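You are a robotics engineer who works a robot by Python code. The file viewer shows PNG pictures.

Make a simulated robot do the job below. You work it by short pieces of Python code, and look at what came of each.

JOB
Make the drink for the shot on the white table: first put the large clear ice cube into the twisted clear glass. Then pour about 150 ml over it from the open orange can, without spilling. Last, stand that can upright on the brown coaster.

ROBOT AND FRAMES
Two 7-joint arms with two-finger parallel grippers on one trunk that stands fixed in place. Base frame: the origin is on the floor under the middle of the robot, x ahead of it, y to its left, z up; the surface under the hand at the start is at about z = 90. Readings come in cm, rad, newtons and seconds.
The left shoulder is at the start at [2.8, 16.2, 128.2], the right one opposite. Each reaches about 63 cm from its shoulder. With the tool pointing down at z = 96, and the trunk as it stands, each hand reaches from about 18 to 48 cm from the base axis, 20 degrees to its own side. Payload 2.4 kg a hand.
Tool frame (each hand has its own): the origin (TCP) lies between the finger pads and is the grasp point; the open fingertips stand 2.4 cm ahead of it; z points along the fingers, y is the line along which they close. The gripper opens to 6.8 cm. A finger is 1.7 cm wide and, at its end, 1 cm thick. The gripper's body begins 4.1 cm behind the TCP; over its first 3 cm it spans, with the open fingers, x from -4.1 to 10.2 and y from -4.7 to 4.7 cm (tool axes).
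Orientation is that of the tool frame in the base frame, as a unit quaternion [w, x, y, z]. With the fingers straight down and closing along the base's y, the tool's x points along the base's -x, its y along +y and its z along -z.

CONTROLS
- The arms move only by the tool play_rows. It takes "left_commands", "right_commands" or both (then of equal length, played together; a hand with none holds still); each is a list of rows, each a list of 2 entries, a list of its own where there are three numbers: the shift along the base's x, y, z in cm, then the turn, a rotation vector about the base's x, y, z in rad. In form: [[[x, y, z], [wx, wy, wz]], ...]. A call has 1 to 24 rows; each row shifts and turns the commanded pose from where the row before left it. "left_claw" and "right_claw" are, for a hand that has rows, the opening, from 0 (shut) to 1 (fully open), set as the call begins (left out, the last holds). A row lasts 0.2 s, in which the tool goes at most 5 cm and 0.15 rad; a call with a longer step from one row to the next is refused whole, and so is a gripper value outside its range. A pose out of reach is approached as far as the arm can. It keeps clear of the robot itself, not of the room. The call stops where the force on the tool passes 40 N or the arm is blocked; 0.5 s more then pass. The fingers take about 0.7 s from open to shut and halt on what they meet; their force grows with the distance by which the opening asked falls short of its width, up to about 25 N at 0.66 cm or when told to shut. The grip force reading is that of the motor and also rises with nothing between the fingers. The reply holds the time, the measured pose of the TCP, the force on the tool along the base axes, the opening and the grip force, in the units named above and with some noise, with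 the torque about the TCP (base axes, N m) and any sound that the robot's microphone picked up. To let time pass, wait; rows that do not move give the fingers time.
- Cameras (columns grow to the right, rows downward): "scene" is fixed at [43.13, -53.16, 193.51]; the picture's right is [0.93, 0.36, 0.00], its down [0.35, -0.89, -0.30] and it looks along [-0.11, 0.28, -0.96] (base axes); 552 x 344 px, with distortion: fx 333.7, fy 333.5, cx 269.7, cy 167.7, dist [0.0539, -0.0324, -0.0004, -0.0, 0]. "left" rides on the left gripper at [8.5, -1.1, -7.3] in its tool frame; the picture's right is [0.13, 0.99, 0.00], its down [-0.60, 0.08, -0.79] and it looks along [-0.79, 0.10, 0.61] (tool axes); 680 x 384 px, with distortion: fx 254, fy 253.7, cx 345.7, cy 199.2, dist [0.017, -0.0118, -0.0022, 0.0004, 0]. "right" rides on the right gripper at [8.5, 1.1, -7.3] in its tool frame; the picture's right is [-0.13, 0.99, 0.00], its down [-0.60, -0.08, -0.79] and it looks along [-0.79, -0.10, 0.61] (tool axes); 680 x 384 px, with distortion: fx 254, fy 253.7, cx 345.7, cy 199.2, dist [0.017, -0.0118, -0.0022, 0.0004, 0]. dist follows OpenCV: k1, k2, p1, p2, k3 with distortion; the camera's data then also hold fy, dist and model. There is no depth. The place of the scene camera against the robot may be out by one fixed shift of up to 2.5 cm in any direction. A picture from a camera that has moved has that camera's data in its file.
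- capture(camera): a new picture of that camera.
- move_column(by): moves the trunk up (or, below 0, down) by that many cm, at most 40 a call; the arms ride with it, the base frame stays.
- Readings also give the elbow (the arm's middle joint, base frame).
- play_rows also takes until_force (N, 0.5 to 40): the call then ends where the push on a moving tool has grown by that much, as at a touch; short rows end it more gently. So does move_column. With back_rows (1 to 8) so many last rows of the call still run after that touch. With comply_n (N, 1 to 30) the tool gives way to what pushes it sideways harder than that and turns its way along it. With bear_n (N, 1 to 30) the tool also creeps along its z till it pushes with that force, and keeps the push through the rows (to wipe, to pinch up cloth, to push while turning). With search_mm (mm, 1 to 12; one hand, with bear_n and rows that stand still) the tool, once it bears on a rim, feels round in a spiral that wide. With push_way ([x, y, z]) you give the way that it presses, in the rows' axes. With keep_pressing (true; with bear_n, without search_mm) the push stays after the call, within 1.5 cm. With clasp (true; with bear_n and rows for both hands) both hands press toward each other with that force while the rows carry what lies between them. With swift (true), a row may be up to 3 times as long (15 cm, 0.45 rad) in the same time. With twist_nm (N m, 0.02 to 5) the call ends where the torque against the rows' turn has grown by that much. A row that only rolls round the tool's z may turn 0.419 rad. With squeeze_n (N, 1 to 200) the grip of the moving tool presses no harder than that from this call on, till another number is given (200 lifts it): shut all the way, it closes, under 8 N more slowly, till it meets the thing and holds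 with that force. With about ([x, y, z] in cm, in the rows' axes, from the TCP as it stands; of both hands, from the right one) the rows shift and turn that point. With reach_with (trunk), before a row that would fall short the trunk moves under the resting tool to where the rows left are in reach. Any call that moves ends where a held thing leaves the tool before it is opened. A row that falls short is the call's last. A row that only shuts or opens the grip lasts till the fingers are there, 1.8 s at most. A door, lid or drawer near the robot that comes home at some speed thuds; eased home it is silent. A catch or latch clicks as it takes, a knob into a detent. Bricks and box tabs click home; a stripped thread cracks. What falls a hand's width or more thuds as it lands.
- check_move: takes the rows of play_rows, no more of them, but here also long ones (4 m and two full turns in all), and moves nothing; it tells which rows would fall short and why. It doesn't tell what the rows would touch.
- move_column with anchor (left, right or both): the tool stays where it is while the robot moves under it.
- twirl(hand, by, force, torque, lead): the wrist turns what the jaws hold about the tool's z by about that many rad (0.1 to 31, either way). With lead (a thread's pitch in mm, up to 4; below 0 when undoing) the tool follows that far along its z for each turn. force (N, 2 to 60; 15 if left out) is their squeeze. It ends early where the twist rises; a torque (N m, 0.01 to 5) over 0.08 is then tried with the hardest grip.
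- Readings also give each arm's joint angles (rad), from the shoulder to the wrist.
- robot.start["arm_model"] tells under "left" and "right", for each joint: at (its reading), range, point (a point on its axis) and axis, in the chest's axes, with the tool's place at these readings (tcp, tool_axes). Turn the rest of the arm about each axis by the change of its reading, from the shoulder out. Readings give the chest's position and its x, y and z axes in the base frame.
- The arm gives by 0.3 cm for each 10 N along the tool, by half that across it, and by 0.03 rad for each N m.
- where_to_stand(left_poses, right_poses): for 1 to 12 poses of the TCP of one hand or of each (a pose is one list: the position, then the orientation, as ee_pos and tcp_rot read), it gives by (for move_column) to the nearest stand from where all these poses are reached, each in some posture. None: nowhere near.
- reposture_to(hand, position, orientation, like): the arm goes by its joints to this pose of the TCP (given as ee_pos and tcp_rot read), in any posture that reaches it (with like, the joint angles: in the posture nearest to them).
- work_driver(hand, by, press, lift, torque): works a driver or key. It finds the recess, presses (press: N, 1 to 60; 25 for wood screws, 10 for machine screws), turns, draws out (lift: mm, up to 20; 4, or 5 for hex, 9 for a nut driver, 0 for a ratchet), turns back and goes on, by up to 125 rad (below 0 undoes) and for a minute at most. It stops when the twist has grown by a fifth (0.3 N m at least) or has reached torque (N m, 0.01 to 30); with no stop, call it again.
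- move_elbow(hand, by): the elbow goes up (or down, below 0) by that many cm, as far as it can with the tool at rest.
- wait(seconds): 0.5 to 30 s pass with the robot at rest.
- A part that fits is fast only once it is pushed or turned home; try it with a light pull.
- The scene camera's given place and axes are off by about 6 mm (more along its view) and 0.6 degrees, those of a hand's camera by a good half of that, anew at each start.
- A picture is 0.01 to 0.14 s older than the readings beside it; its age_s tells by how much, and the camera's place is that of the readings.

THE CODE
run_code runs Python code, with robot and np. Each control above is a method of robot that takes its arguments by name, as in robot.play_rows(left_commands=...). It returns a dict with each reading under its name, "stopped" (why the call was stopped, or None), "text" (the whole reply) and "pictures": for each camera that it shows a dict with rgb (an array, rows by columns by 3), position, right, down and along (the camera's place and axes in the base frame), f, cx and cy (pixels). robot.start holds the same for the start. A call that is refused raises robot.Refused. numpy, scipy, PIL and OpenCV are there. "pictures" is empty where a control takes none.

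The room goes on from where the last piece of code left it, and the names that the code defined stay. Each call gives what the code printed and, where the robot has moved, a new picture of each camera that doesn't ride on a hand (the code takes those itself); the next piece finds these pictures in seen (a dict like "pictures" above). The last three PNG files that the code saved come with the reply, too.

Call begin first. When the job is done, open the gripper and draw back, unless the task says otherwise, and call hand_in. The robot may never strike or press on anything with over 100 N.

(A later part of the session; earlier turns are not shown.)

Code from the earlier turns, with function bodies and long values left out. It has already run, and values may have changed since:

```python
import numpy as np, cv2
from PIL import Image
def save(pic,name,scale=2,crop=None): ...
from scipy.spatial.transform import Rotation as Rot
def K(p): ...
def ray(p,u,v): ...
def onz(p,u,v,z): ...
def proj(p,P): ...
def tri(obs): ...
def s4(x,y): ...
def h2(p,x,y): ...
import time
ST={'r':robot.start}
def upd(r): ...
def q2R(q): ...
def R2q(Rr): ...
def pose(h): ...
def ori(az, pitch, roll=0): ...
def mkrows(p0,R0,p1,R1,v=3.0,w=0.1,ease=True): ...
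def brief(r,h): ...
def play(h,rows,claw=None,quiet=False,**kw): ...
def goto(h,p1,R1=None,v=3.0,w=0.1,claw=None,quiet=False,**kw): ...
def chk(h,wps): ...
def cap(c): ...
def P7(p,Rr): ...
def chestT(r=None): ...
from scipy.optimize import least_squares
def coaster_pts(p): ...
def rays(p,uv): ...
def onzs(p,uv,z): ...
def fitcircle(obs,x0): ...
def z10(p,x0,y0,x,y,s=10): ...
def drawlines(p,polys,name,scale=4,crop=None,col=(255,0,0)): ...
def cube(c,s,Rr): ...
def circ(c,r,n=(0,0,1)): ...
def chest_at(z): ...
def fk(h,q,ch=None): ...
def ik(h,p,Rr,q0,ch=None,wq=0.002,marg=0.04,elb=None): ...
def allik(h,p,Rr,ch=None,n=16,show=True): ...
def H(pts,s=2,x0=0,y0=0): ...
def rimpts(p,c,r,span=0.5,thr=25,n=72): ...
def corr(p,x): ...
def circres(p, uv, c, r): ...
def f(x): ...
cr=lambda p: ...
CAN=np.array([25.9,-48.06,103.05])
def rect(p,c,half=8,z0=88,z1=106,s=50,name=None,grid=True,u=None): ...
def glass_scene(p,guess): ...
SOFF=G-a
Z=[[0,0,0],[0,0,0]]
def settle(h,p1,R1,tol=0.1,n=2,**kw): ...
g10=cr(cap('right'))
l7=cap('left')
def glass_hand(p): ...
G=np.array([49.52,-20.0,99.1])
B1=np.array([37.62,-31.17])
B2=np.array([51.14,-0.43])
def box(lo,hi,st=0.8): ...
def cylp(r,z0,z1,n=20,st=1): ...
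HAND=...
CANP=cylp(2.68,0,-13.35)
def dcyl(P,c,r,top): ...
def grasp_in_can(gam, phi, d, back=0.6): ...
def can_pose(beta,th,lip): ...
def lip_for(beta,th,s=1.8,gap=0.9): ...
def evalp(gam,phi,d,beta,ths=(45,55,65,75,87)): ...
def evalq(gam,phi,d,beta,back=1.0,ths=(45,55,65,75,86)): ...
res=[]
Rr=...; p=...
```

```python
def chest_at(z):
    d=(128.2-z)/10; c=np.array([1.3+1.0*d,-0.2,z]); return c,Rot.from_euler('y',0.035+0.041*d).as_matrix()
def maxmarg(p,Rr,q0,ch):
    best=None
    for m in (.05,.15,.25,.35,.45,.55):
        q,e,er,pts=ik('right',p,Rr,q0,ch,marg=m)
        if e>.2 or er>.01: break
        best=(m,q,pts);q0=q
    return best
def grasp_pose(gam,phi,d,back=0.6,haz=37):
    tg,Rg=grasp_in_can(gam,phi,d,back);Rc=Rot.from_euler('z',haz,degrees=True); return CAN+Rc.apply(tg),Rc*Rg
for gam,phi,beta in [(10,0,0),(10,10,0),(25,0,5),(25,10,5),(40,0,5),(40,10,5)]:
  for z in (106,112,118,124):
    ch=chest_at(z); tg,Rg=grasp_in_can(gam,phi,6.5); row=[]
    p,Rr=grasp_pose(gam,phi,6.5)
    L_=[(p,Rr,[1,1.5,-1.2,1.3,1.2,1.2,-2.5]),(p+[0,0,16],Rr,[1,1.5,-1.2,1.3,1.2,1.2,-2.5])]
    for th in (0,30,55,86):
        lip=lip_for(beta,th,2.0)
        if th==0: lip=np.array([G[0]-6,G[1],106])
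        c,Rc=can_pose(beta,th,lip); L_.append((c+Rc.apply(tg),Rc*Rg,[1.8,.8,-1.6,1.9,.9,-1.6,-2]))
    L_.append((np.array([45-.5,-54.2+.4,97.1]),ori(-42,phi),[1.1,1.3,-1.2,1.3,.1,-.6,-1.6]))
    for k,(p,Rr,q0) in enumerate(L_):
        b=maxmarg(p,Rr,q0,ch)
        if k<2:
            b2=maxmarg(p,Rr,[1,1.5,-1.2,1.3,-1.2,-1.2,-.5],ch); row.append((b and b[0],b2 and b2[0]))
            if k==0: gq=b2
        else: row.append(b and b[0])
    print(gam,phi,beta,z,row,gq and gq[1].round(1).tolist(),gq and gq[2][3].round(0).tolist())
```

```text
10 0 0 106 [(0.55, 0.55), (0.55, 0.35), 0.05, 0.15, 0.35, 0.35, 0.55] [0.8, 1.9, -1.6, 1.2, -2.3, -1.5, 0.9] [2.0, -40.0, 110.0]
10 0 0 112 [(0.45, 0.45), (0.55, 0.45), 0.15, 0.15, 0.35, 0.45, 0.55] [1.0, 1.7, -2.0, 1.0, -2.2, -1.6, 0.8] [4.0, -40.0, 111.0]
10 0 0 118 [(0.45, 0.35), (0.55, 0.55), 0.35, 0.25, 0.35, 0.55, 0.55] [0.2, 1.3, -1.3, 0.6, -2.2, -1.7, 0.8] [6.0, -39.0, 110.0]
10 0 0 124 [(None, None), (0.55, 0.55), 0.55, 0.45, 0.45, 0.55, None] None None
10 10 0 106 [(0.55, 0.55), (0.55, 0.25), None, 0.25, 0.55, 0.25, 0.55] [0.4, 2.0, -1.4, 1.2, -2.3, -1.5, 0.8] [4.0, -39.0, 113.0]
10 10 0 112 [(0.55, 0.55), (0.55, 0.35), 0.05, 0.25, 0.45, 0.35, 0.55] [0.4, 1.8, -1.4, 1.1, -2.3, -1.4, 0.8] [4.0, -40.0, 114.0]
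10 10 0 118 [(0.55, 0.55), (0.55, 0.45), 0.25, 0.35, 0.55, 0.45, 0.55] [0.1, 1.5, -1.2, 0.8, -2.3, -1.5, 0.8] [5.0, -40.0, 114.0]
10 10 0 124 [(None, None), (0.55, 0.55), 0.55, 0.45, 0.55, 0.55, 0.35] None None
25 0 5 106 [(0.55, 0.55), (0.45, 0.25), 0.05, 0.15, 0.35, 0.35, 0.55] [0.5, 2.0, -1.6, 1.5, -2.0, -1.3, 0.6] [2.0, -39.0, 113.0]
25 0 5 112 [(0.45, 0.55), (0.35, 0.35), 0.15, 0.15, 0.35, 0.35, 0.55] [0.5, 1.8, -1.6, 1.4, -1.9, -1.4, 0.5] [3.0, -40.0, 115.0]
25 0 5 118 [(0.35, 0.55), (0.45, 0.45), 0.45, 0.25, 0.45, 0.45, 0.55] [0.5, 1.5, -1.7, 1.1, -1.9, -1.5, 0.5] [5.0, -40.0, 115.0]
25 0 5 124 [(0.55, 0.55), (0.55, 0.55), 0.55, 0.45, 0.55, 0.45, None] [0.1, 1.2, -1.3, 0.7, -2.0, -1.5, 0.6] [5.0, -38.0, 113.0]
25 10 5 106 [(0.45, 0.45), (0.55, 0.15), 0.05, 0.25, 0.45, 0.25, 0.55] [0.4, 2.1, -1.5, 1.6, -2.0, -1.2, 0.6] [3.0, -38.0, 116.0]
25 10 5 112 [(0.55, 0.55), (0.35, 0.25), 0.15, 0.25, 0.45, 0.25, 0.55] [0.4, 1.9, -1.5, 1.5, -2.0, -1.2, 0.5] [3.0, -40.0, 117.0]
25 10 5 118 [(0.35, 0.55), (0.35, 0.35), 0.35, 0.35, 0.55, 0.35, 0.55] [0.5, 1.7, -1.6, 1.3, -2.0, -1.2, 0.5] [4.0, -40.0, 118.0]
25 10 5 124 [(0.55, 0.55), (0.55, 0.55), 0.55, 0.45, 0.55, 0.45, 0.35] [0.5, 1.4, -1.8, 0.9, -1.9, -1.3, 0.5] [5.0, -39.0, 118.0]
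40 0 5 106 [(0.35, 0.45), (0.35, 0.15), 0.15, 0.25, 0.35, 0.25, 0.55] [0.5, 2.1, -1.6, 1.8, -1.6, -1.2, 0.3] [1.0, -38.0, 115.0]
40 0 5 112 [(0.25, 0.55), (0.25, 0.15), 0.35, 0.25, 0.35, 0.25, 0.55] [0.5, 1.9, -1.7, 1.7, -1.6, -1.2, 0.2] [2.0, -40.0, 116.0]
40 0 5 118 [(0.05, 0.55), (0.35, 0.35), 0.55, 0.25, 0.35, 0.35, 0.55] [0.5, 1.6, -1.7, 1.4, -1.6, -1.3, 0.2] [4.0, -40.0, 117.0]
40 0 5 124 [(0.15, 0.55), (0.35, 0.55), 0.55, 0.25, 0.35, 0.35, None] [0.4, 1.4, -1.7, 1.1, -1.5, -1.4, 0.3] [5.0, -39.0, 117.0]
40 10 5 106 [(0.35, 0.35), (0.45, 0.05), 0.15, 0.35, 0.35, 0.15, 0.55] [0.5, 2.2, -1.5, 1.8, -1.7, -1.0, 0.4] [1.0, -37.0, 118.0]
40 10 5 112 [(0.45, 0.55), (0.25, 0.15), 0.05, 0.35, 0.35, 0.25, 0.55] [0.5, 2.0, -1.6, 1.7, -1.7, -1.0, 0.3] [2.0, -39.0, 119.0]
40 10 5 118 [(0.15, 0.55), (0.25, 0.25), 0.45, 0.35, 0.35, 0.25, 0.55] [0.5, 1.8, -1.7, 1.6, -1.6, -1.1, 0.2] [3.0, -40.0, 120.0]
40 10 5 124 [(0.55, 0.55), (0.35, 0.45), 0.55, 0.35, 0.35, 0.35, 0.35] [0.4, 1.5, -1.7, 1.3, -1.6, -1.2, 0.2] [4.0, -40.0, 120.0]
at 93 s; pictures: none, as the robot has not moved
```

```python
GAM,PHI,D,BETA=28,8,6.5,5
goto('right',[42,-21,111],ori(-15,50),v=2)
r=upd(robot.move_column(by=6)); brief(r,'right')
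LO=ori(-58,38,180)
goto('left',[39.5,-1,103],LO,v=2)
tg,Rg=grasp_in_can(GAM,PHI,D)
def tool_at(c,Rc): return c+Rc.apply(tg),Rc*Rg
def lipP(th,s=2.1):
    b=np.array([np.cos(np.radians(BETA)),np.sin(np.radians(BETA)),0])
    t=np.radians(max(th,33))
    return np.array([G[0],G[1],99.3+0.85+(4.6-s)/np.tan(t)+0.25/np.sin(t)])-s*b
for th in (20,30,35,40,50,60,70,80,86):
    c,Rc=can_pose(BETA,th,lipP(th)); p,Rr=tool_at(c,Rc); Hh=p+Rr.apply(HAND);C=c+Rc.apply(CANP)
    print(th,lipP(th).round(1),p.round(1),'hand-blue %.1f can-blue %.1f hand-glass %.1f can-glass %.1f can-table %.1f'%(dcyl(Hh,B1,2.7,103.1),dcyl(C,B1,2.7,103.1),dcyl(Hh,G,4.65,99.3),dcyl(C,G,4.65,99.3),C[:,2].min()-89.7))
chk('right',[tool_at(*can_pose(BETA,th,lipP(th)+[0,0,dz])) for th,dz in ((40,6),(40,0),(60,0),(86,0),(60,0),(30,0),(20,3),(0,8))]);
```

```text
right t 95.2 pos [41.99, -21.03, 111.06] q [0.045, 0.931, -0.122, 0.34] F [-0.3, -0.8, -1.0] T [-0.01, -0.03, -0.03] gap 6.77 grip 0.0 
   J [1.894, 0.993, -1.326, 1.993, 1.19, -1.677, -1.969] elbow [18.98, -35.01, 116.12] chest [3.0, -0.15, 112.06] stopped None
right t 96.5 pos [42.11, -20.99, 117.03] q [0.046, 0.931, -0.122, 0.342] F [-0.5, 0.0, 0.0] T [-0.01, 0.03, -0.02] gap 6.77 grip 0.0 
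   J [1.597, 0.916, -1.005, 1.965, 1.056, -1.812, -2.059] elbow [20.0, -33.77, 118.9] chest [2.15, -0.11, 118.05] stopped None
left t 98.4 pos [39.4, -1.08, 103.05] q [0.384, 0.434, 0.787, -0.212] F [0.8, 0.2, -0.7] T [-0.03, -0.02, -0.03] gap 6.8 grip 0.2 
   J [1.407, 0.737, -1.487, 1.998, -2.059, 0.705, -2.756] elbow [22.71, 30.52, 114.12] chest [2.16, -0.1, 118.01] stopped None
20 [ 47.4 -20.2 104.5] [ 42.4 -20.3  99.5] hand-blue 4.9 can-blue 5.4 hand-glass -0.5 can-glass -0.4 can-table 2.2
30 [ 47.4 -20.2 104.5] [ 41.6 -20.4 100.4] hand-blue 4.5 can-blue 4.9 hand-glass 0.3 can-glass 0.2 can-table 3.1
35 [ 47.4 -20.2 104.2] [ 41.3 -20.4 100.6] hand-blue 4.2 can-blue 4.8 hand-glass 0.7 can-glass 0.6 can-table 3.4
40 [ 47.4 -20.2 103.5] [ 41.  -20.5 100.5] hand-blue 4.0 can-blue 4.7 hand-glass 1.1 can-glass 0.6 can-table 3.5
50 [ 47.4 -20.2 102.6] [ 40.6 -20.5 100.8] hand-blue 3.7 can-blue 4.7 hand-glass 1.9 can-glass 0.7 can-table 4.2
60 [ 47.4 -20.2 101.9] [ 40.4 -20.5 101.3] hand-blue 3.6 can-blue 4.7 hand-glass 2.5 can-glass 0.8 can-table 5.4
70 [ 47.4 -20.2 101.3] [ 40.4 -20.5 102. ] hand-blue 3.5 can-blue 4.7 hand-glass 3.0 can-glass 0.9 can-table 6.9
80 [ 47.4 -20.2 100.8] [ 40.6 -20.5 102.7] hand-blue 3.6 can-blue 4.7 hand-glass 3.3 can-glass 0.9 can-table 8.6
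86 [ 47.4 -20.2 100.6] [ 40.8 -20.5 103.1] hand-blue 3.7 can-blue 4.7 hand-glass 3.5 can-glass 0.9 can-table 9.8
every row is in reach
at 98 s; pictures: scene
```

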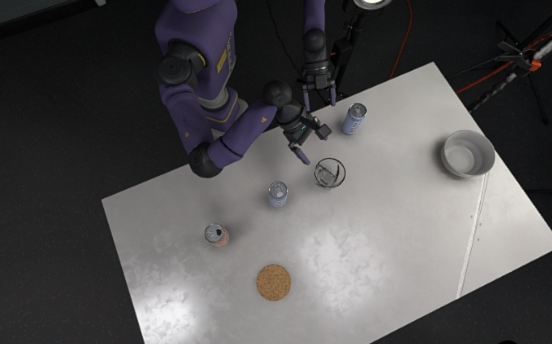

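```python
def lipQ(th,s=2.1,gap=0.8):
    lip=lipP(th,s)
    for k in range(200):
        c,Rc=can_pose(BETA,th,lip); p,Rr=tool_at(c,Rc)
        if min(dcyl(p+Rr.apply(HAND),G,4.65,99.3),dcyl(c+Rc.apply(CANF),G,4.65,99.3))>=gap: break
        lip[2]+=.05
    return lip
CANF=cylp(2.68,0,-13.35,n=36,st=.2)
def path_rows(h,wps):
    p0,R0=pose(h); rows=[]
    for p1,R1 in wps:
        rows.append([(p1-p0).tolist(),(R1*R0.inv()).as_rotvec().tolist()]); p0,R0=p1,R1
    return rows
def pour_pose(th,dz=0): return tool_at(*can_pose(BETA,th,lipQ(th)+[0,0,dz]))
def weigh(s):
    r=upd(robot.wait(seconds=s)); print('mean F',r['right_mean force'],'left',r['left_mean force'],'T',r['right_torque'],'t',r['time']); return r['right_mean force'][2]
print([(th,round(lipQ(th)[2],1)) for th in (25,30,35,40,50,60,70,80)])
goto('right',*pour_pose(35,7),v=2,claw=5.4/6.8)
goto('right',*pour_pose(35,1),v=1.5)
weigh(6)
for a,b in ((35,60),(60,83)):
    wps=[pour_pose(th,1) for th in np.linspace(a,b,13)[1:]]
    r=play('right',path_rows('right',wps)); p,Rr=pose('right'); print('err',(p-wps[-1][0]).round(2),np.degrees((Rr*wps[-1][1].inv()).as_rotvec()).round(2))
weigh(10)
save(cap('left'),'l.png');save(cap('right'),'r.png')
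```

```text
[(25, np.float64(107.1)), (30, np.float64(106.0)), (35, np.float64(105.2)), (40, np.float64(103.9)), (50, np.float64(102.7)), (60, np.float64(101.9)), (70, np.float64(101.3)), (80, np.float64(100.8))]
right t 100.9 pos [41.12, -20.48, 108.74] q [0.19, 0.895, -0.089, 0.393] F [-0.2, -0.1, 0.1] T [0.01, 0.01, 0.02] gap 5.35 grip 0.0 
   J [1.433, 0.901, -1.276, 2.176, 0.614, -1.864, -1.923] elbow [20.19, -33.5, 115.25] chest [2.16, -0.08, 118.01] stopped None
right t 102.8 pos [41.39, -20.36, 102.61] q [0.19, 0.894, -0.087, 0.396] F [-0.3, -0.5, -1.2] T [0.01, -0.04, 0.0] gap 5.35 grip 0.1 
   J [1.286, 0.902, -1.381, 2.142, 0.431, -1.744, -1.84] elbow [19.61, -33.44, 113.09] chest [2.16, -0.08, 118.01] stopped None
mean F [0.17, -0.02, 0.01] left [-0.08, 0.09, 0.0] T [0.01, 0.01, 0.0] t 108.8
right t 111.5 pos [40.37, -20.67, 102.27] q [0.217, 0.956, -0.036, 0.196] F [-1.3, -0.7, 0.2] T [0.02, 0.0, -0.02] gap 5.35 grip 0.1 
   J [1.377, 0.808, -1.316, 1.937, 0.848, -1.895, -2.1] elbow [21.45, -31.79, 113.91] chest [2.19, -0.07, 118.01] stopped None
err [ 0.01 -0.15 -0.07] [ 0.37 -0.08  0.23]
right t 114.3 pos [40.9, -20.3, 103.97] q [0.241, 0.971, 0.011, 0.001] F [1.2, 0.6, -0.5] T [0.0, 0.02, 0.01] gap 5.35 grip 0.0 
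   J [1.756, 0.634, -1.712, 1.546, 1.351, -1.876, -2.297] elbow [24.62, -28.43, 120.11] chest [2.22, 0.07, 118.18] stopped None
err [0.21 0.19 0.04] [-0.11  0.12 -0.  ]
mean F [-0.05, -0.09, -0.09] left [-0.02, -0.02, -0.06] T [-0.01, 0.01, 0.0] t 124.3
at 124 s; pictures: scene, l.png, r.png
```

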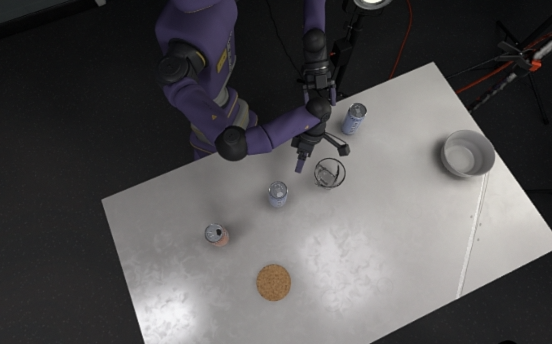

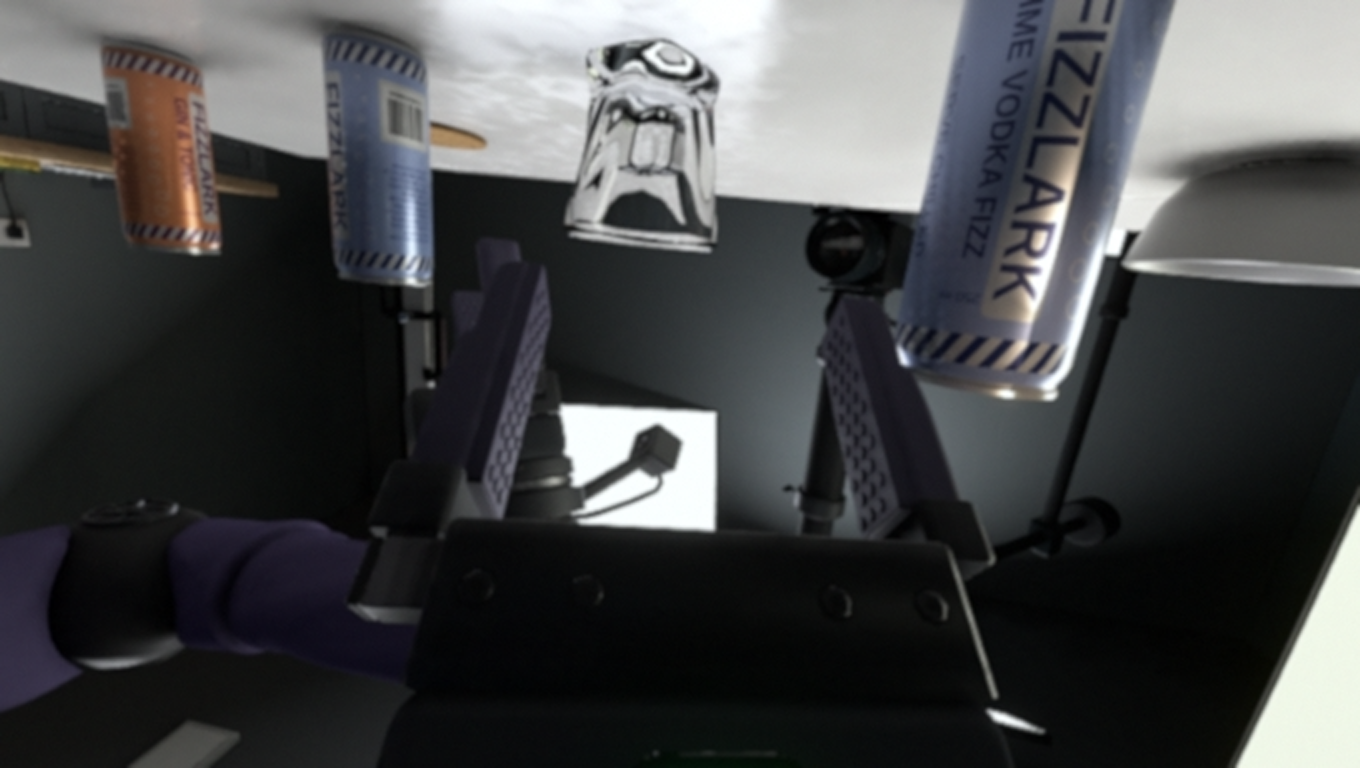

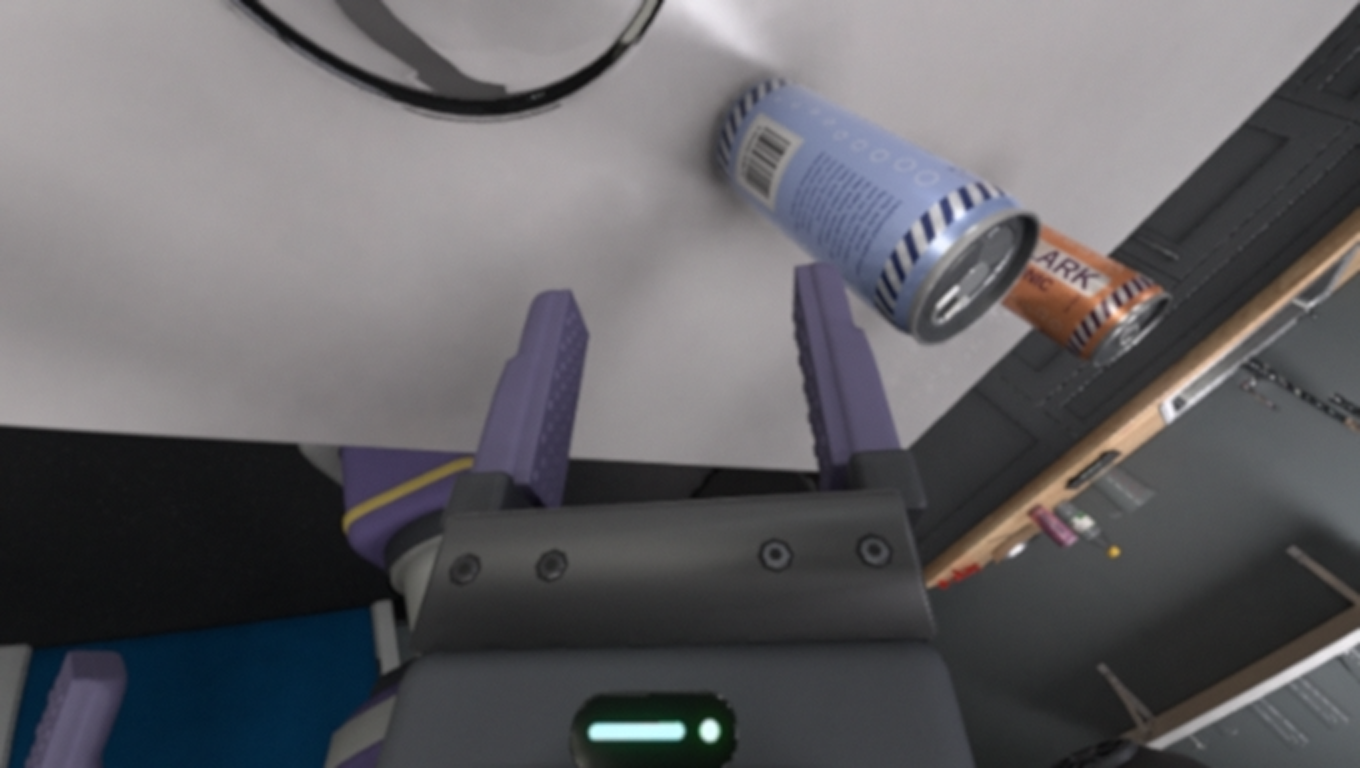

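```python
pG,RGr=grasp_pose(GAM,PHI,D); fz=RGr.apply([0,0,1]); fh=np.array([fz[0],fz[1],0]);fh/=np.linalg.norm(fh); print(pG,fh)
W=[pour_pose(50,7),([42,-25,115],ori(-30,20)),([36,-42,114],ori(-45,10)),([27,-48,113],ori(-15,8)),(pG-7*fh+[0,0,11],RGr),(pG-7*fh,RGr),(pG,RGr)]
rr=chk('right',W)
if 'every row' in rr['text']:
    for w_ in W[:5]:
        r=goto('right',*w_,v=3,w=.1,claw=1)
        if r['stopped']: break
    k1=cr(cap('right'))
    drawlines(k1,[circ(CAN,2.5),circ(CAN-[0,0,13.3],2.65)],'r.png',2)
```

```text
[ 25.31315426 -48.15294723  96.63350386] [0.98768834 0.15643447 0.        ]
every row is in reach
right t 126.3 pos [40.51, -20.6, 108.07] q [0.209, 0.936, -0.057, 0.277] F [-0.3, -0.2, 0.0] T [0.01, -0.02, 0.04] gap 6.79 grip 0.1 
   J [1.892, 0.869, -1.752, 2.058, 1.038, -1.717, -1.88] elbow [20.74, -32.8, 121.65] chest [2.25, -0.03, 117.94] stopped None
right t 128.7 pos [42.02, -25.26, 114.83] q [0.149, 0.791, -0.212, 0.555] F [0.2, 0.4, 0.4] T [0.02, 0.02, 0.01] gap 6.79 grip 0.0 
   J [1.911, 1.096, -1.761, 2.262, 0.48, -1.656, -1.499] elbow [16.57, -36.33, 121.04] chest [2.12, -0.11, 118.1] stopped None
right t 131.2 pos [35.9, -41.77, 113.98] q [0.247, 0.706, -0.294, 0.594] F [-0.6, -0.2, 0.0] T [0.01, -0.01, -0.03] gap 6.79 grip 0.0 
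   J [1.815, 1.656, -1.785, 2.253, 0.133, -1.386, -1.58] elbow [4.26, -40.47, 117.66] chest [2.01, -0.21, 118.07] stopped None
right t 133.4 pos [26.92, -48.0, 113.05] q [0.083, 0.75, -0.098, 0.649] F [-0.1, -0.3, 0.3] T [0.01, -0.02, -0.01] gap 6.79 grip 0.2 
   J [1.538, 2.286, -1.609, 2.056, 0.382, -0.026, -1.943] elbow [-9.93, -35.86, 118.53] chest [2.02, -0.14, 117.51] stopped None
right t 135.3 pos [18.5, -49.15, 107.68] q [-0.049, 0.751, 0.059, 0.656] F [-0.6, 0.9, 0.2] T [0.02, 0.0, -0.05] gap 6.79 grip 0.0 
   J [1.503, 2.325, -1.874, 1.583, 0.234, 0.932, -1.983] elbow [-10.7, -35.12, 118.52] chest [1.97, -0.16, 117.52] stopped None
at 135 s; pictures: scene, r.png
```

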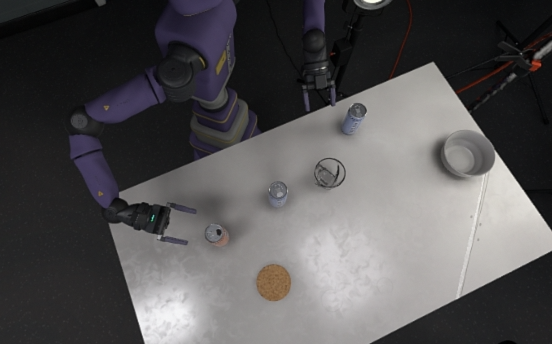

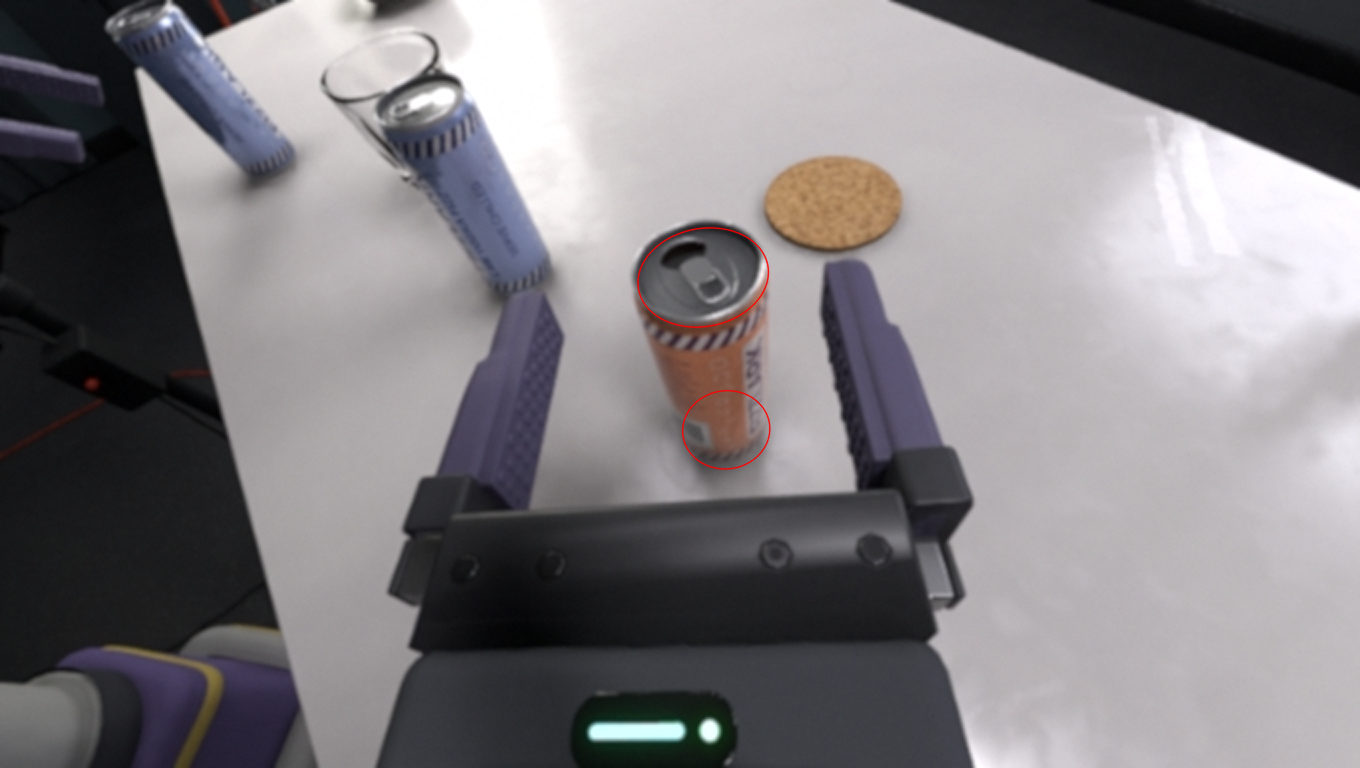

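```python
a=onz(k1,*H([684,253]),102.7);b=onz(k1,*H([712,287]),102.8);print(a,b,np.degrees(np.arctan2(*(a-b)[[1,0]])))
print(onzs(k1,H([(634,278),(769,268),(705,221),(695,327)]),103.05))
CAN=np.array([25.95,-48.0,103.05])
pG,RGr=grasp_pose(GAM,PHI,D)
r=goto('right',pG-7*fh,RGr,v=2)
k2=cr(cap('right'))
drawlines(k2,[circ(CAN,2.5),circ(CAN-[0,0,13.3],2.65),circ(CAN-[0,0,6.5],2.65)],'r.png',2);
```

```text
[ 27.33184138 -47.10833538 102.7       ] [ 25.48752859 -48.48374357 102.8       ] 36.71397327052845
[[ 25.63642455 -45.42606807 103.05      ]
 [ 26.25155492 -50.58092202 103.05      ]
 [ 28.7655346  -47.82154535 103.05      ]
 [ 23.38436924 -48.14420329 103.05      ]]
right t 137.5 pos [18.45, -49.21, 96.62] q [-0.052, 0.753, 0.057, 0.653] F [-0.4, -0.4, 0.1] T [0.0, -0.03, -0.02] gap 6.79 grip 0.0 
   J [1.908, 2.206, -2.398, 1.299, 0.241, 1.028, -2.224] elbow [-7.97, -36.42, 112.07] chest [1.99, -0.16, 117.52] stopped None
at 137 s; pictures: scene, r.png
```

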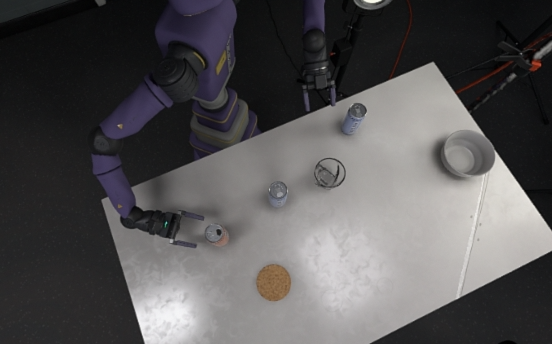

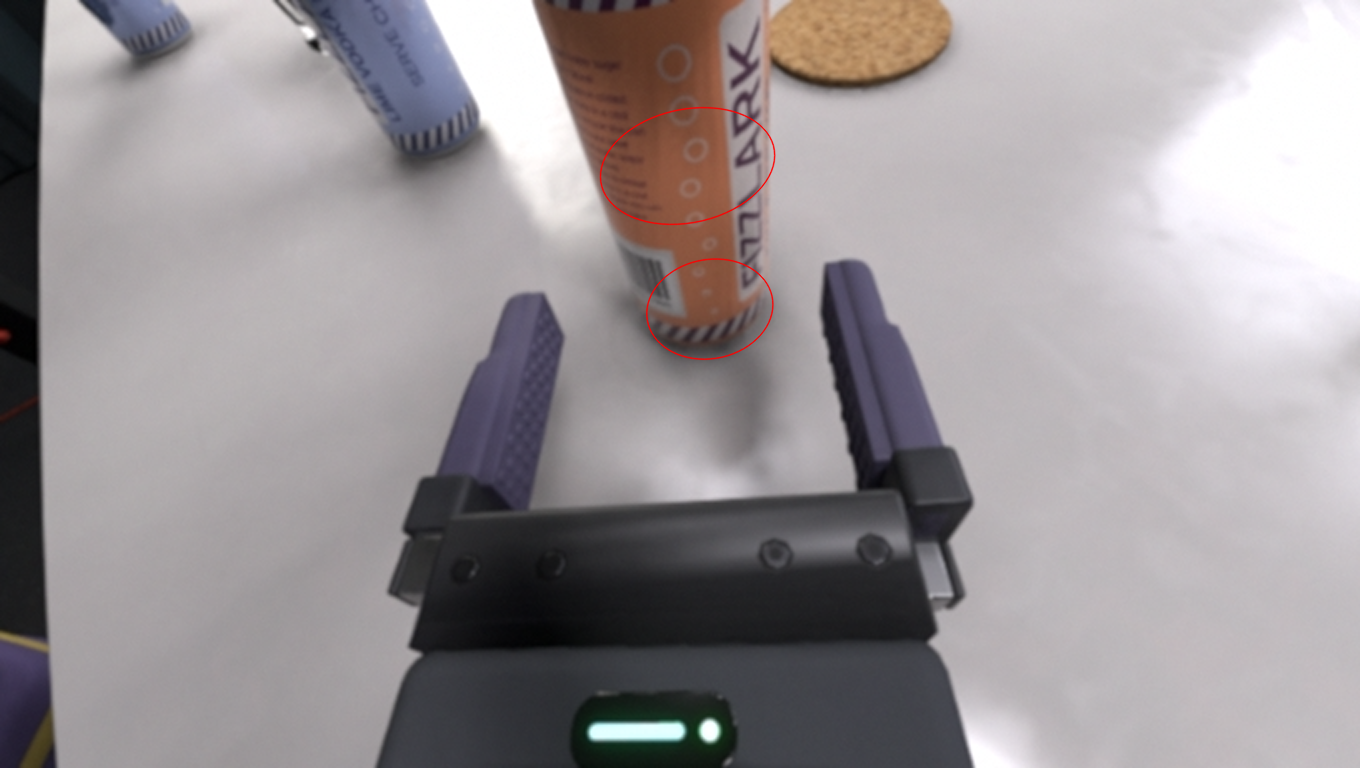

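```python
CAN=np.array([25.98,-47.92,103.05])
pG,RGr=grasp_pose(GAM,PHI,D)
r=goto('right',pG,RGr,v=1,until_force=2.5)
if not r['stopped']: settle('right',pG,RGr,tol=.12)
brief(ST['r'],'right')
tare=weigh(15)
k3=cr(cap('right'))
drawlines(k3,[circ(CAN,2.5),circ(CAN-[0,0,12.5],2.65),circ(CAN-[0,0,6.5],2.65)],'r.png',2);
```

```text
right t 140.8 pos [25.26, -48.14, 96.62] q [-0.05, 0.752, 0.061, 0.654] F [-0.5, 0.3, 0.3] T [-0.01, -0.01, -0.01] gap 6.79 grip 0.0 
   J [2.04, 2.07, -2.494, 1.356, 0.314, 0.829, -2.264] elbow [-4.7, -38.01, 111.52] chest [2.15, -0.18, 117.53] stopped None
right t 141.3 pos [25.42, -48.04, 96.54] q [-0.05, 0.752, 0.061, 0.654] F [0.1, 0.4, 0.4] T [-0.01, -0.02, -0.01] gap 6.79 grip 0.1 
   J [2.044, 2.07, -2.498, 1.361, 0.314, 0.822, -2.265] elbow [-4.7, -38.01, 111.52] chest [2.14, -0.18, 117.53] stopped None
mean F [-0.01, 0.06, 0.07] left [0.0, -0.06, 0.0] T [0.02, 0.0, -0.02] t 156.3
at 156 s; pictures: scene, r.png
```

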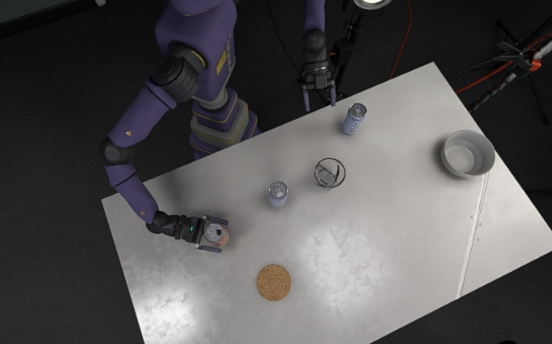

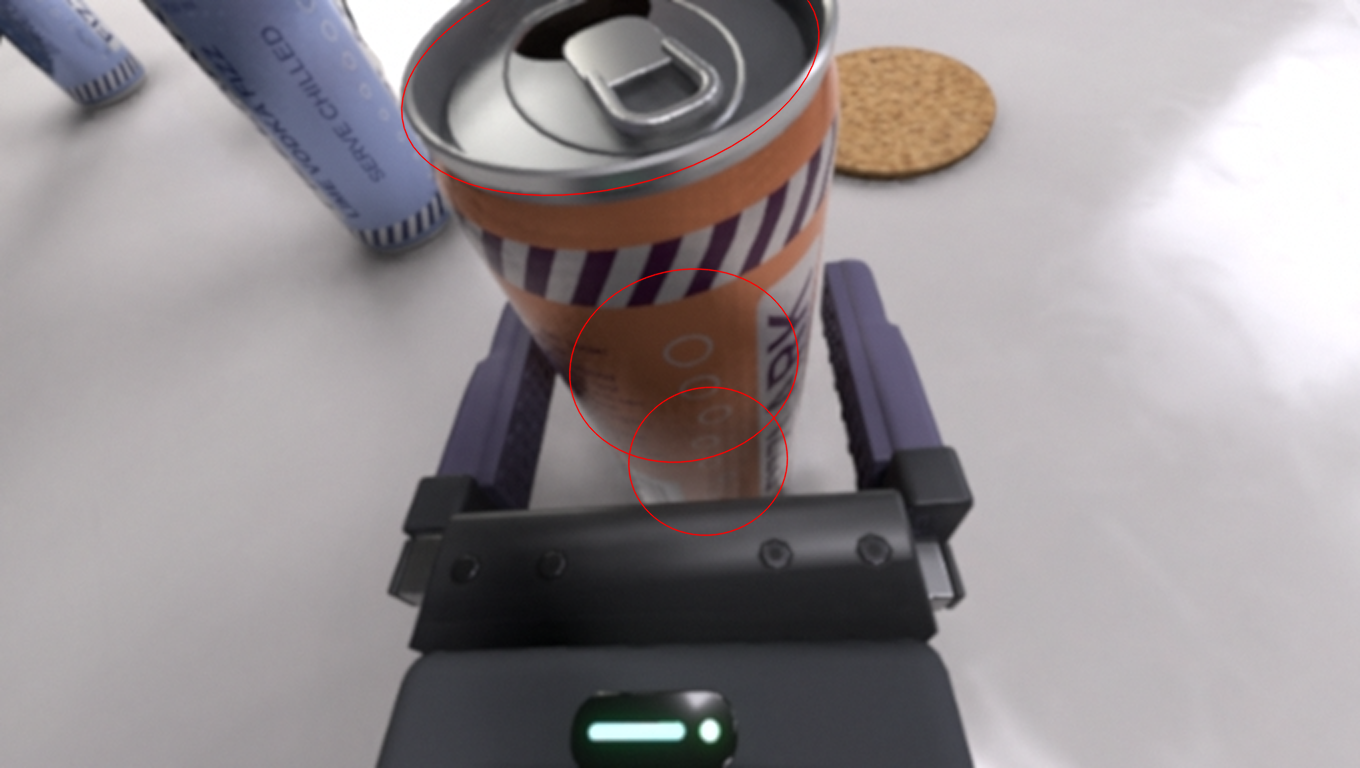

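```python
r=play('right',[Z]*7,claw=0,squeeze_n=12)
pG1,RG1=pose('right')
k4=cr(cap('right'))
r=goto('right',pG1+[0,0,2],RG1,v=.4)
k5=cr(cap('right'))
w0a=weigh(30)
k6=cr(cap('right'))
Image.fromarray(np.hstack([drawlines(k,[],None,2,(180,0,500,280)) for k in (k4,k5,k6)])).save('r.png')
```

```text
right t 159.1 pos [25.39, -48.06, 96.57] q [-0.054, 0.752, 0.063, 0.653] F [-0.5, -0.7, 1.0] T [0.04, 0.02, -0.02] gap 5.02 grip 11.8 
   J [2.046, 2.063, -2.501, 1.349, 0.312, 0.836, -2.26] elbow [-4.49, -38.1, 111.46] chest [2.11, -0.18, 117.54] stopped None
right t 161.0 pos [25.57, -47.92, 98.56] q [-0.054, 0.753, 0.064, 0.653] F [-1.1, 0.0, -2.7] T [0.02, -0.01, -0.02] gap 5.02 grip 11.7 
   J [1.936, 2.08, -2.36, 1.424, 0.29, 0.799, -2.208] elbow [-5.19, -37.84, 112.81] chest [2.15, -0.21, 117.53] stopped None
mean F [0.05, -0.02, -2.5] left [0.03, -0.06, 0.04] T [0.01, 0.05, 0.01] t 191.0
at 191 s; pictures: scene, r.png
```

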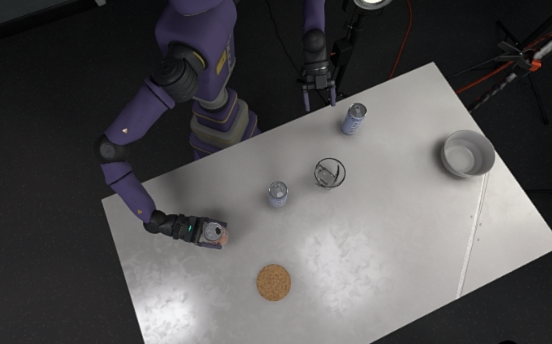

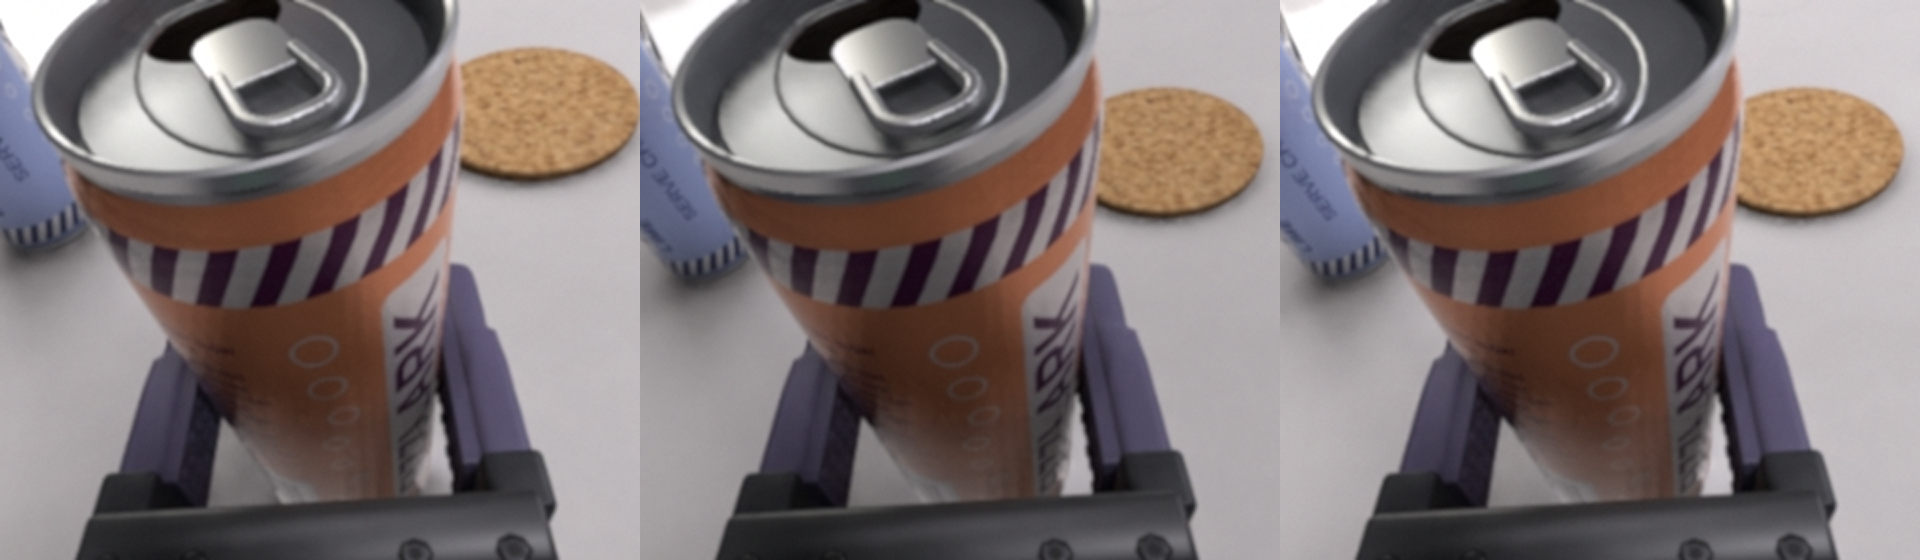

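```python
Rc0=Rot.from_euler('z',37,degrees=True)
tg=Rc0.inv().apply(pG1-CAN); Rg=Rc0.inv()*RG1; print(tg)
def Vleft(th,ri=2.6,Hh=12.5,e=1.85):
    x=np.linspace(-ri,ri,800); w=2*np.sqrt(np.maximum(ri*ri-x*x,0))
    hh=np.clip(Hh+(x-e)*np.tan(np.radians(th)),0,Hh); return float(np.trapezoid(w*hh,x)) if hasattr(np,'trapezoid') else float(np.trapz(w*hh,x))
print([(t,round(Vleft(t))) for t in (0,20,30,35,40,50,55,60,65,70,72,74,76,78,80,82,84)])
def upright(xy,ztop,haz): return tool_at(np.array([xy[0],xy[1],ztop]),Rot.from_euler('z',haz,degrees=True))
W=[upright([27,-48],120.5,30),upright([35,-43],120.5,-12),upright([42,-24],120.5,-2),tool_at(*can_pose(BETA,10,[46.5,-20.3,116]))]
rr=chk('right',W+[pour_pose(25,1),pour_pose(60),pour_pose(83)])
if 'every row' in rr['text']:
    for w_ in W:
        r=goto('right',*w_,v=1.3,w=.05)
        if r['stopped']: break
    save(cap('left'),'l.png');k7=cr(cap('right'));save(k7,'r.png')
    print(glass_scene(cap('scene'),G)[0]+SOFF)
```

```text
[-0.55544905  0.24326189 -6.48      ]
[(0, 265), (20, 251), (30, 242), (35, 238), (40, 232), (50, 218), (55, 209), (60, 196), (65, 180), (70, 156), (72, 143), (74, 129), (76, 115), (78, 101), (80, 86), (82, 72), (84, 59)]
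every row is in reach
right t 194.4 pos [26.22, -48.17, 114.07] q [-0.013, 0.753, 0.016, 0.657] F [-1.0, 0.5, -2.8] T [0.02, 0.02, 0.0] gap 5.02 grip 12.0 
   J [1.396, 2.248, -1.548, 1.796, 0.195, 0.501, -1.742] elbow [-8.82, -36.68, 120.24] chest [2.14, -0.2, 117.53] stopped None
right t 198.2 pos [34.61, -42.59, 114.2] q [0.22, 0.711, -0.259, 0.616] F [0.4, -0.6, -3.5] T [-0.01, 0.02, -0.01] gap 5.02 grip 11.8 
   J [1.635, 1.798, -1.578, 2.3, 0.138, -1.199, -1.607] elbow [0.97, -40.23, 117.03] chest [2.29, -0.26, 117.07] stopped None
right t 202.4 pos [41.4, -23.67, 113.92] q [0.167, 0.731, -0.189, 0.634] F [-0.3, -0.7, -3.2] T [-0.04, 0.01, -0.02] gap 5.02 grip 12.5 
   J [1.648, 1.063, -1.63, 2.339, 0.112, -1.778, -1.503] elbow [17.5, -36.06, 117.16] chest [2.28, -0.02, 117.55] stopped None
right t 204.2 pos [42.47, -20.5, 110.24] q [0.148, 0.792, -0.132, 0.577] F [0.3, -0.2, -1.7] T [0.0, 0.02, 0.02] gap 5.02 grip 11.9 
   J [1.604, 0.976, -1.637, 2.29, 0.222, -1.709, -1.552] elbow [19.19, -34.72, 116.67] chest [2.3, 0.01, 117.55] stopped None
[ 49.57133966 -20.01083304  99.1       ]
at 204 s; pictures: scene, l.png, r.png
```

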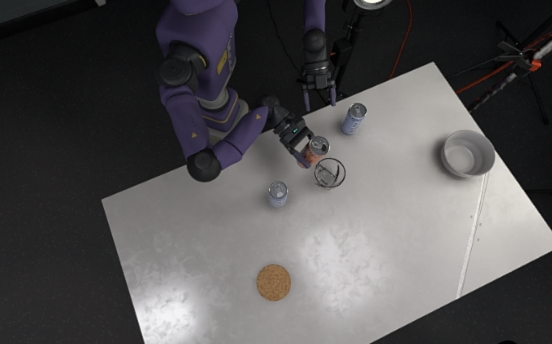

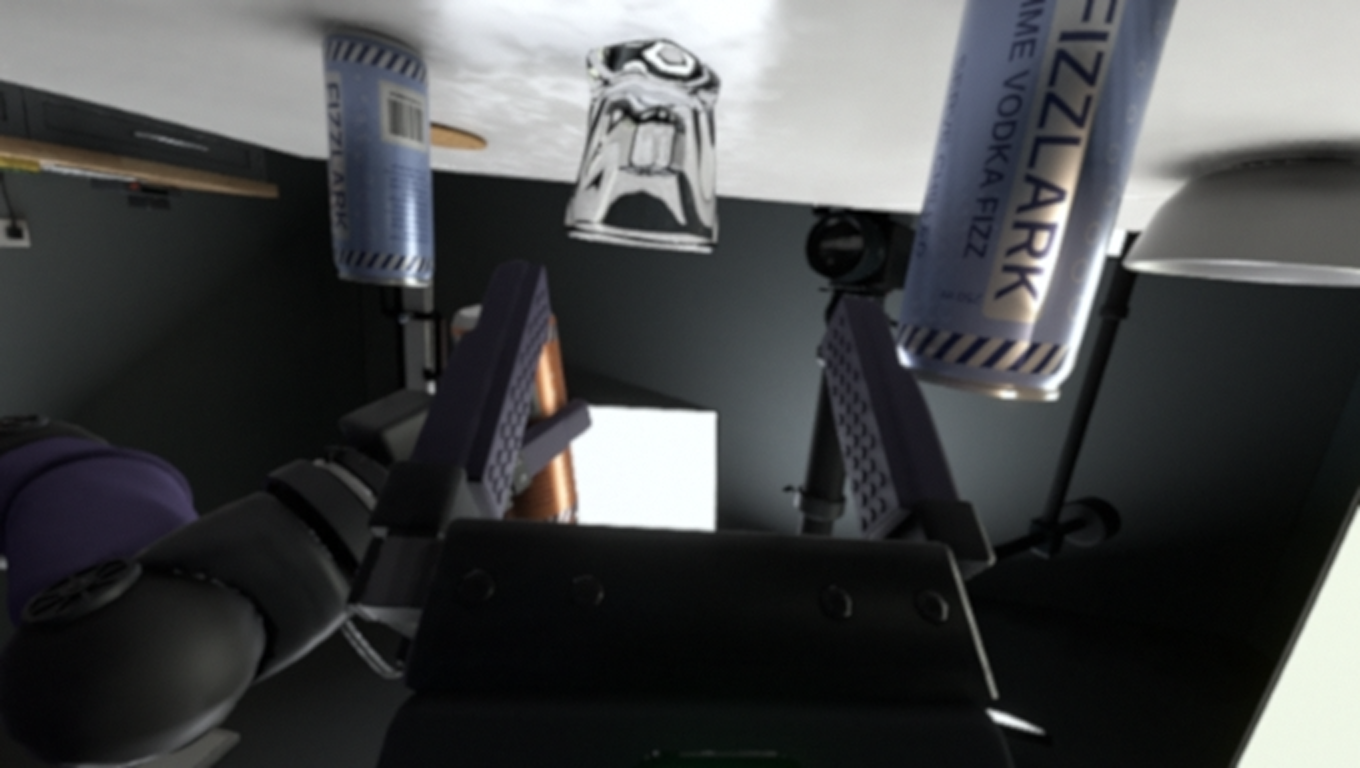

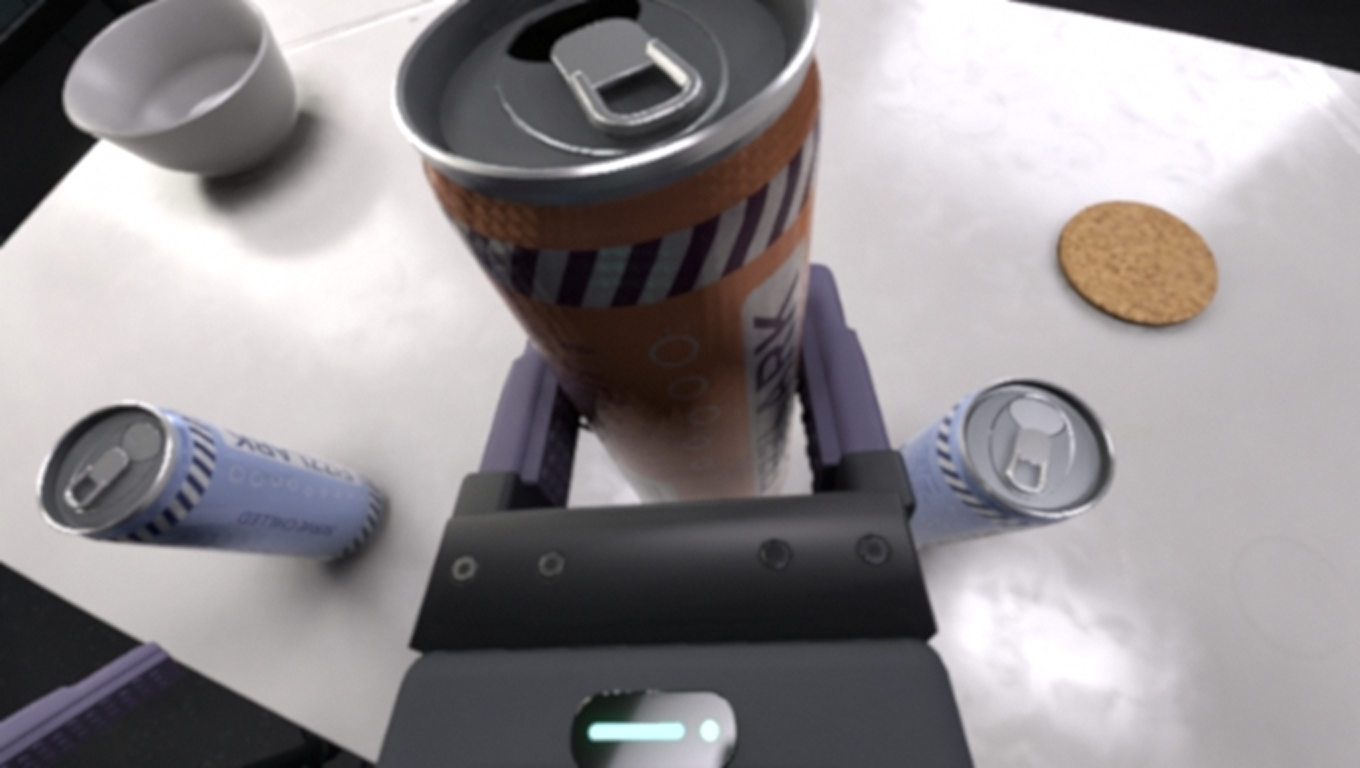

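```python
goto('left',[38.2,-2,103],ori(-66,37,180),v=1)
print([(th,round(lipQ(th)[2],1)) for th in (15,18,20,25,30,35,40,50,60,70,80)])
p,Rr=pose('right')
def can_now():
    p,Rr=pose('right'); Rc=Rr*Rg.inv(); c=p-Rc.apply(tg); a=Rc.apply([0,0,1]); h=Rc.apply([1,0,0])
    return c,Rc,np.degrees(np.arccos(a[2])),c+2.5*h
wps=[pour_pose(th,dz) for th,dz in zip(np.linspace(11,20,10),np.linspace(0,0,10))]
print([w_[0].round(1).tolist() for w_ in wps])
pe,Re=tool_at(*can_pose(BETA,20,[46.6,-20.26,107.5]))
mn=[]
for s_ in np.linspace(0,1,11):
    pp=p+(pe-p)*s_; RR=Rot.from_rotvec((Re*Rr.inv()).as_rotvec()*s_)*Rr; Rc=RR*Rg.inv(); c=pp-Rc.apply(tg)
    mn.append((round(dcyl(pp+RR.apply(HAND),G,4.65,99.3),1),round(dcyl(c+Rc.apply(CANF),G,4.65,99.3),1),round(dcyl(pp+RR.apply(HAND),B1,2.7,103.1),1)))
print(mn)
```

```text
left t 206.1 pos [38.15, -1.91, 102.96] q [0.375, 0.49, 0.748, -0.244] F [0.3, 0.4, 0.2] T [0.01, 0.03, -0.01] gap 6.8 grip 0.2 
   J [1.449, 0.738, -1.522, 1.988, -1.859, 0.634, -2.99] elbow [22.75, 30.46, 113.95] chest [2.3, 0.01, 117.55] stopped None
[(15, np.float64(112.6)), (18, np.float64(110.3)), (20, np.float64(109.2)), (25, np.float64(107.1)), (30, np.float64(105.8)), (35, np.float64(105.1)), (40, np.float64(103.9)), (50, np.float64(102.7)), (60, np.float64(101.9)), (70, np.float64(101.3)), (80, np.float64(100.8))]
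[[43.2, -20.3, 107.5], [43.1, -20.3, 107.5], [43.0, -20.3, 107.5], [42.9, -20.3, 107.4], [42.8, -20.3, 107.1], [42.7, -20.4, 106.4], [42.6, -20.4, 105.7], [42.5, -20.4, 105.1], [42.4, -20.4, 104.6], [42.3, -20.4, 104.2]]
[(9.1, 3.6, 7.4), (8.3, 2.9, 7.0), (7.4, 2.2, 6.6), (6.6, 1.6, 6.2), (5.7, 1.4, 5.7), (4.9, 1.4, 5.3), (4.1, 1.4, 4.9), (3.3, 1.3, 4.7), (2.5, 1.2, 4.6), (1.7, 1.1, 4.5), (1.1, 1.0, 4.5)]
at 206 s; pictures: scene
```

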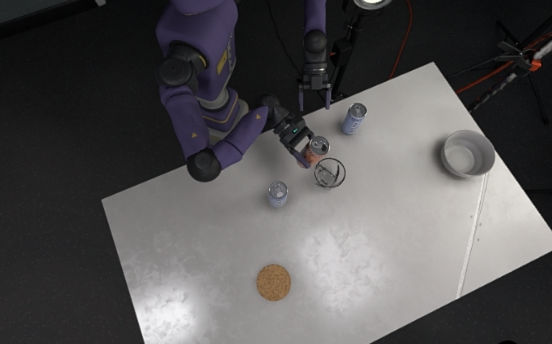

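```python
r=goto('right',*pour_pose(13,0.5),v=.7,w=.02)
r=play('right',path_rows('right',[pour_pose(th,.3) for th in np.linspace(13.5,18,8)]))
def side(p,name=None,model=True,s=40):
    im=rect(p,G,10,z0=88,z1=112,s=s)
    return im if name is None else Image.fromarray(im).save(name)
def canlines():
    c,Rc,th,lip=can_now(); a=Rc.apply([0,0,1])
    return [circ(c,2.5,a),circ(c-12.6*a,2.65,a),circ(G,4.5),np.array([lip,[lip[0],lip[1],99.1]])]
c,Rc,th,lip=can_now(); print(th,lip)
w0b=weigh(25)
m0=cap('left'); side(m0,'side.png'); drawlines(m0,canlines(),'l.png',4,(230,0,470,260));
s1=cap('scene'); drawlines(s1,[x-SOFF for x in canlines()],'s.png',7,(270,110,390,220));
```

```text
right t 207.7 pos [42.92, -20.29, 108.01] q [0.151, 0.806, -0.124, 0.559] F [0.3, -0.3, -2.3] T [0.0, 0.02, 0.03] gap 5.02 grip 12.1 
   J [1.56, 0.956, -1.66, 2.243, 0.211, -1.672, -1.548] elbow [19.35, -34.05, 115.88] chest [2.31, -0.0, 117.55] stopped None
right t 209.6 pos [42.61, -20.45, 105.14] q [0.158, 0.831, -0.115, 0.521] F [1.0, -0.9, -3.0] T [0.01, -0.02, -0.01] gap 5.02 grip 12.2 
   J [1.52, 0.953, -1.676, 2.22, 0.253, -1.653, -1.56] elbow [19.15, -34.42, 115.25] chest [2.31, 0.01, 117.55] stopped None
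18.112501717615636 [ 47.53120259 -20.25516016 110.34856485]
mean F [-0.05, -0.04, -2.49] left [0.06, 0.03, -0.01] T [0.01, -0.03, -0.02] t 234.6
at 235 s; pictures: scene, side.png, l.png, s.png
```

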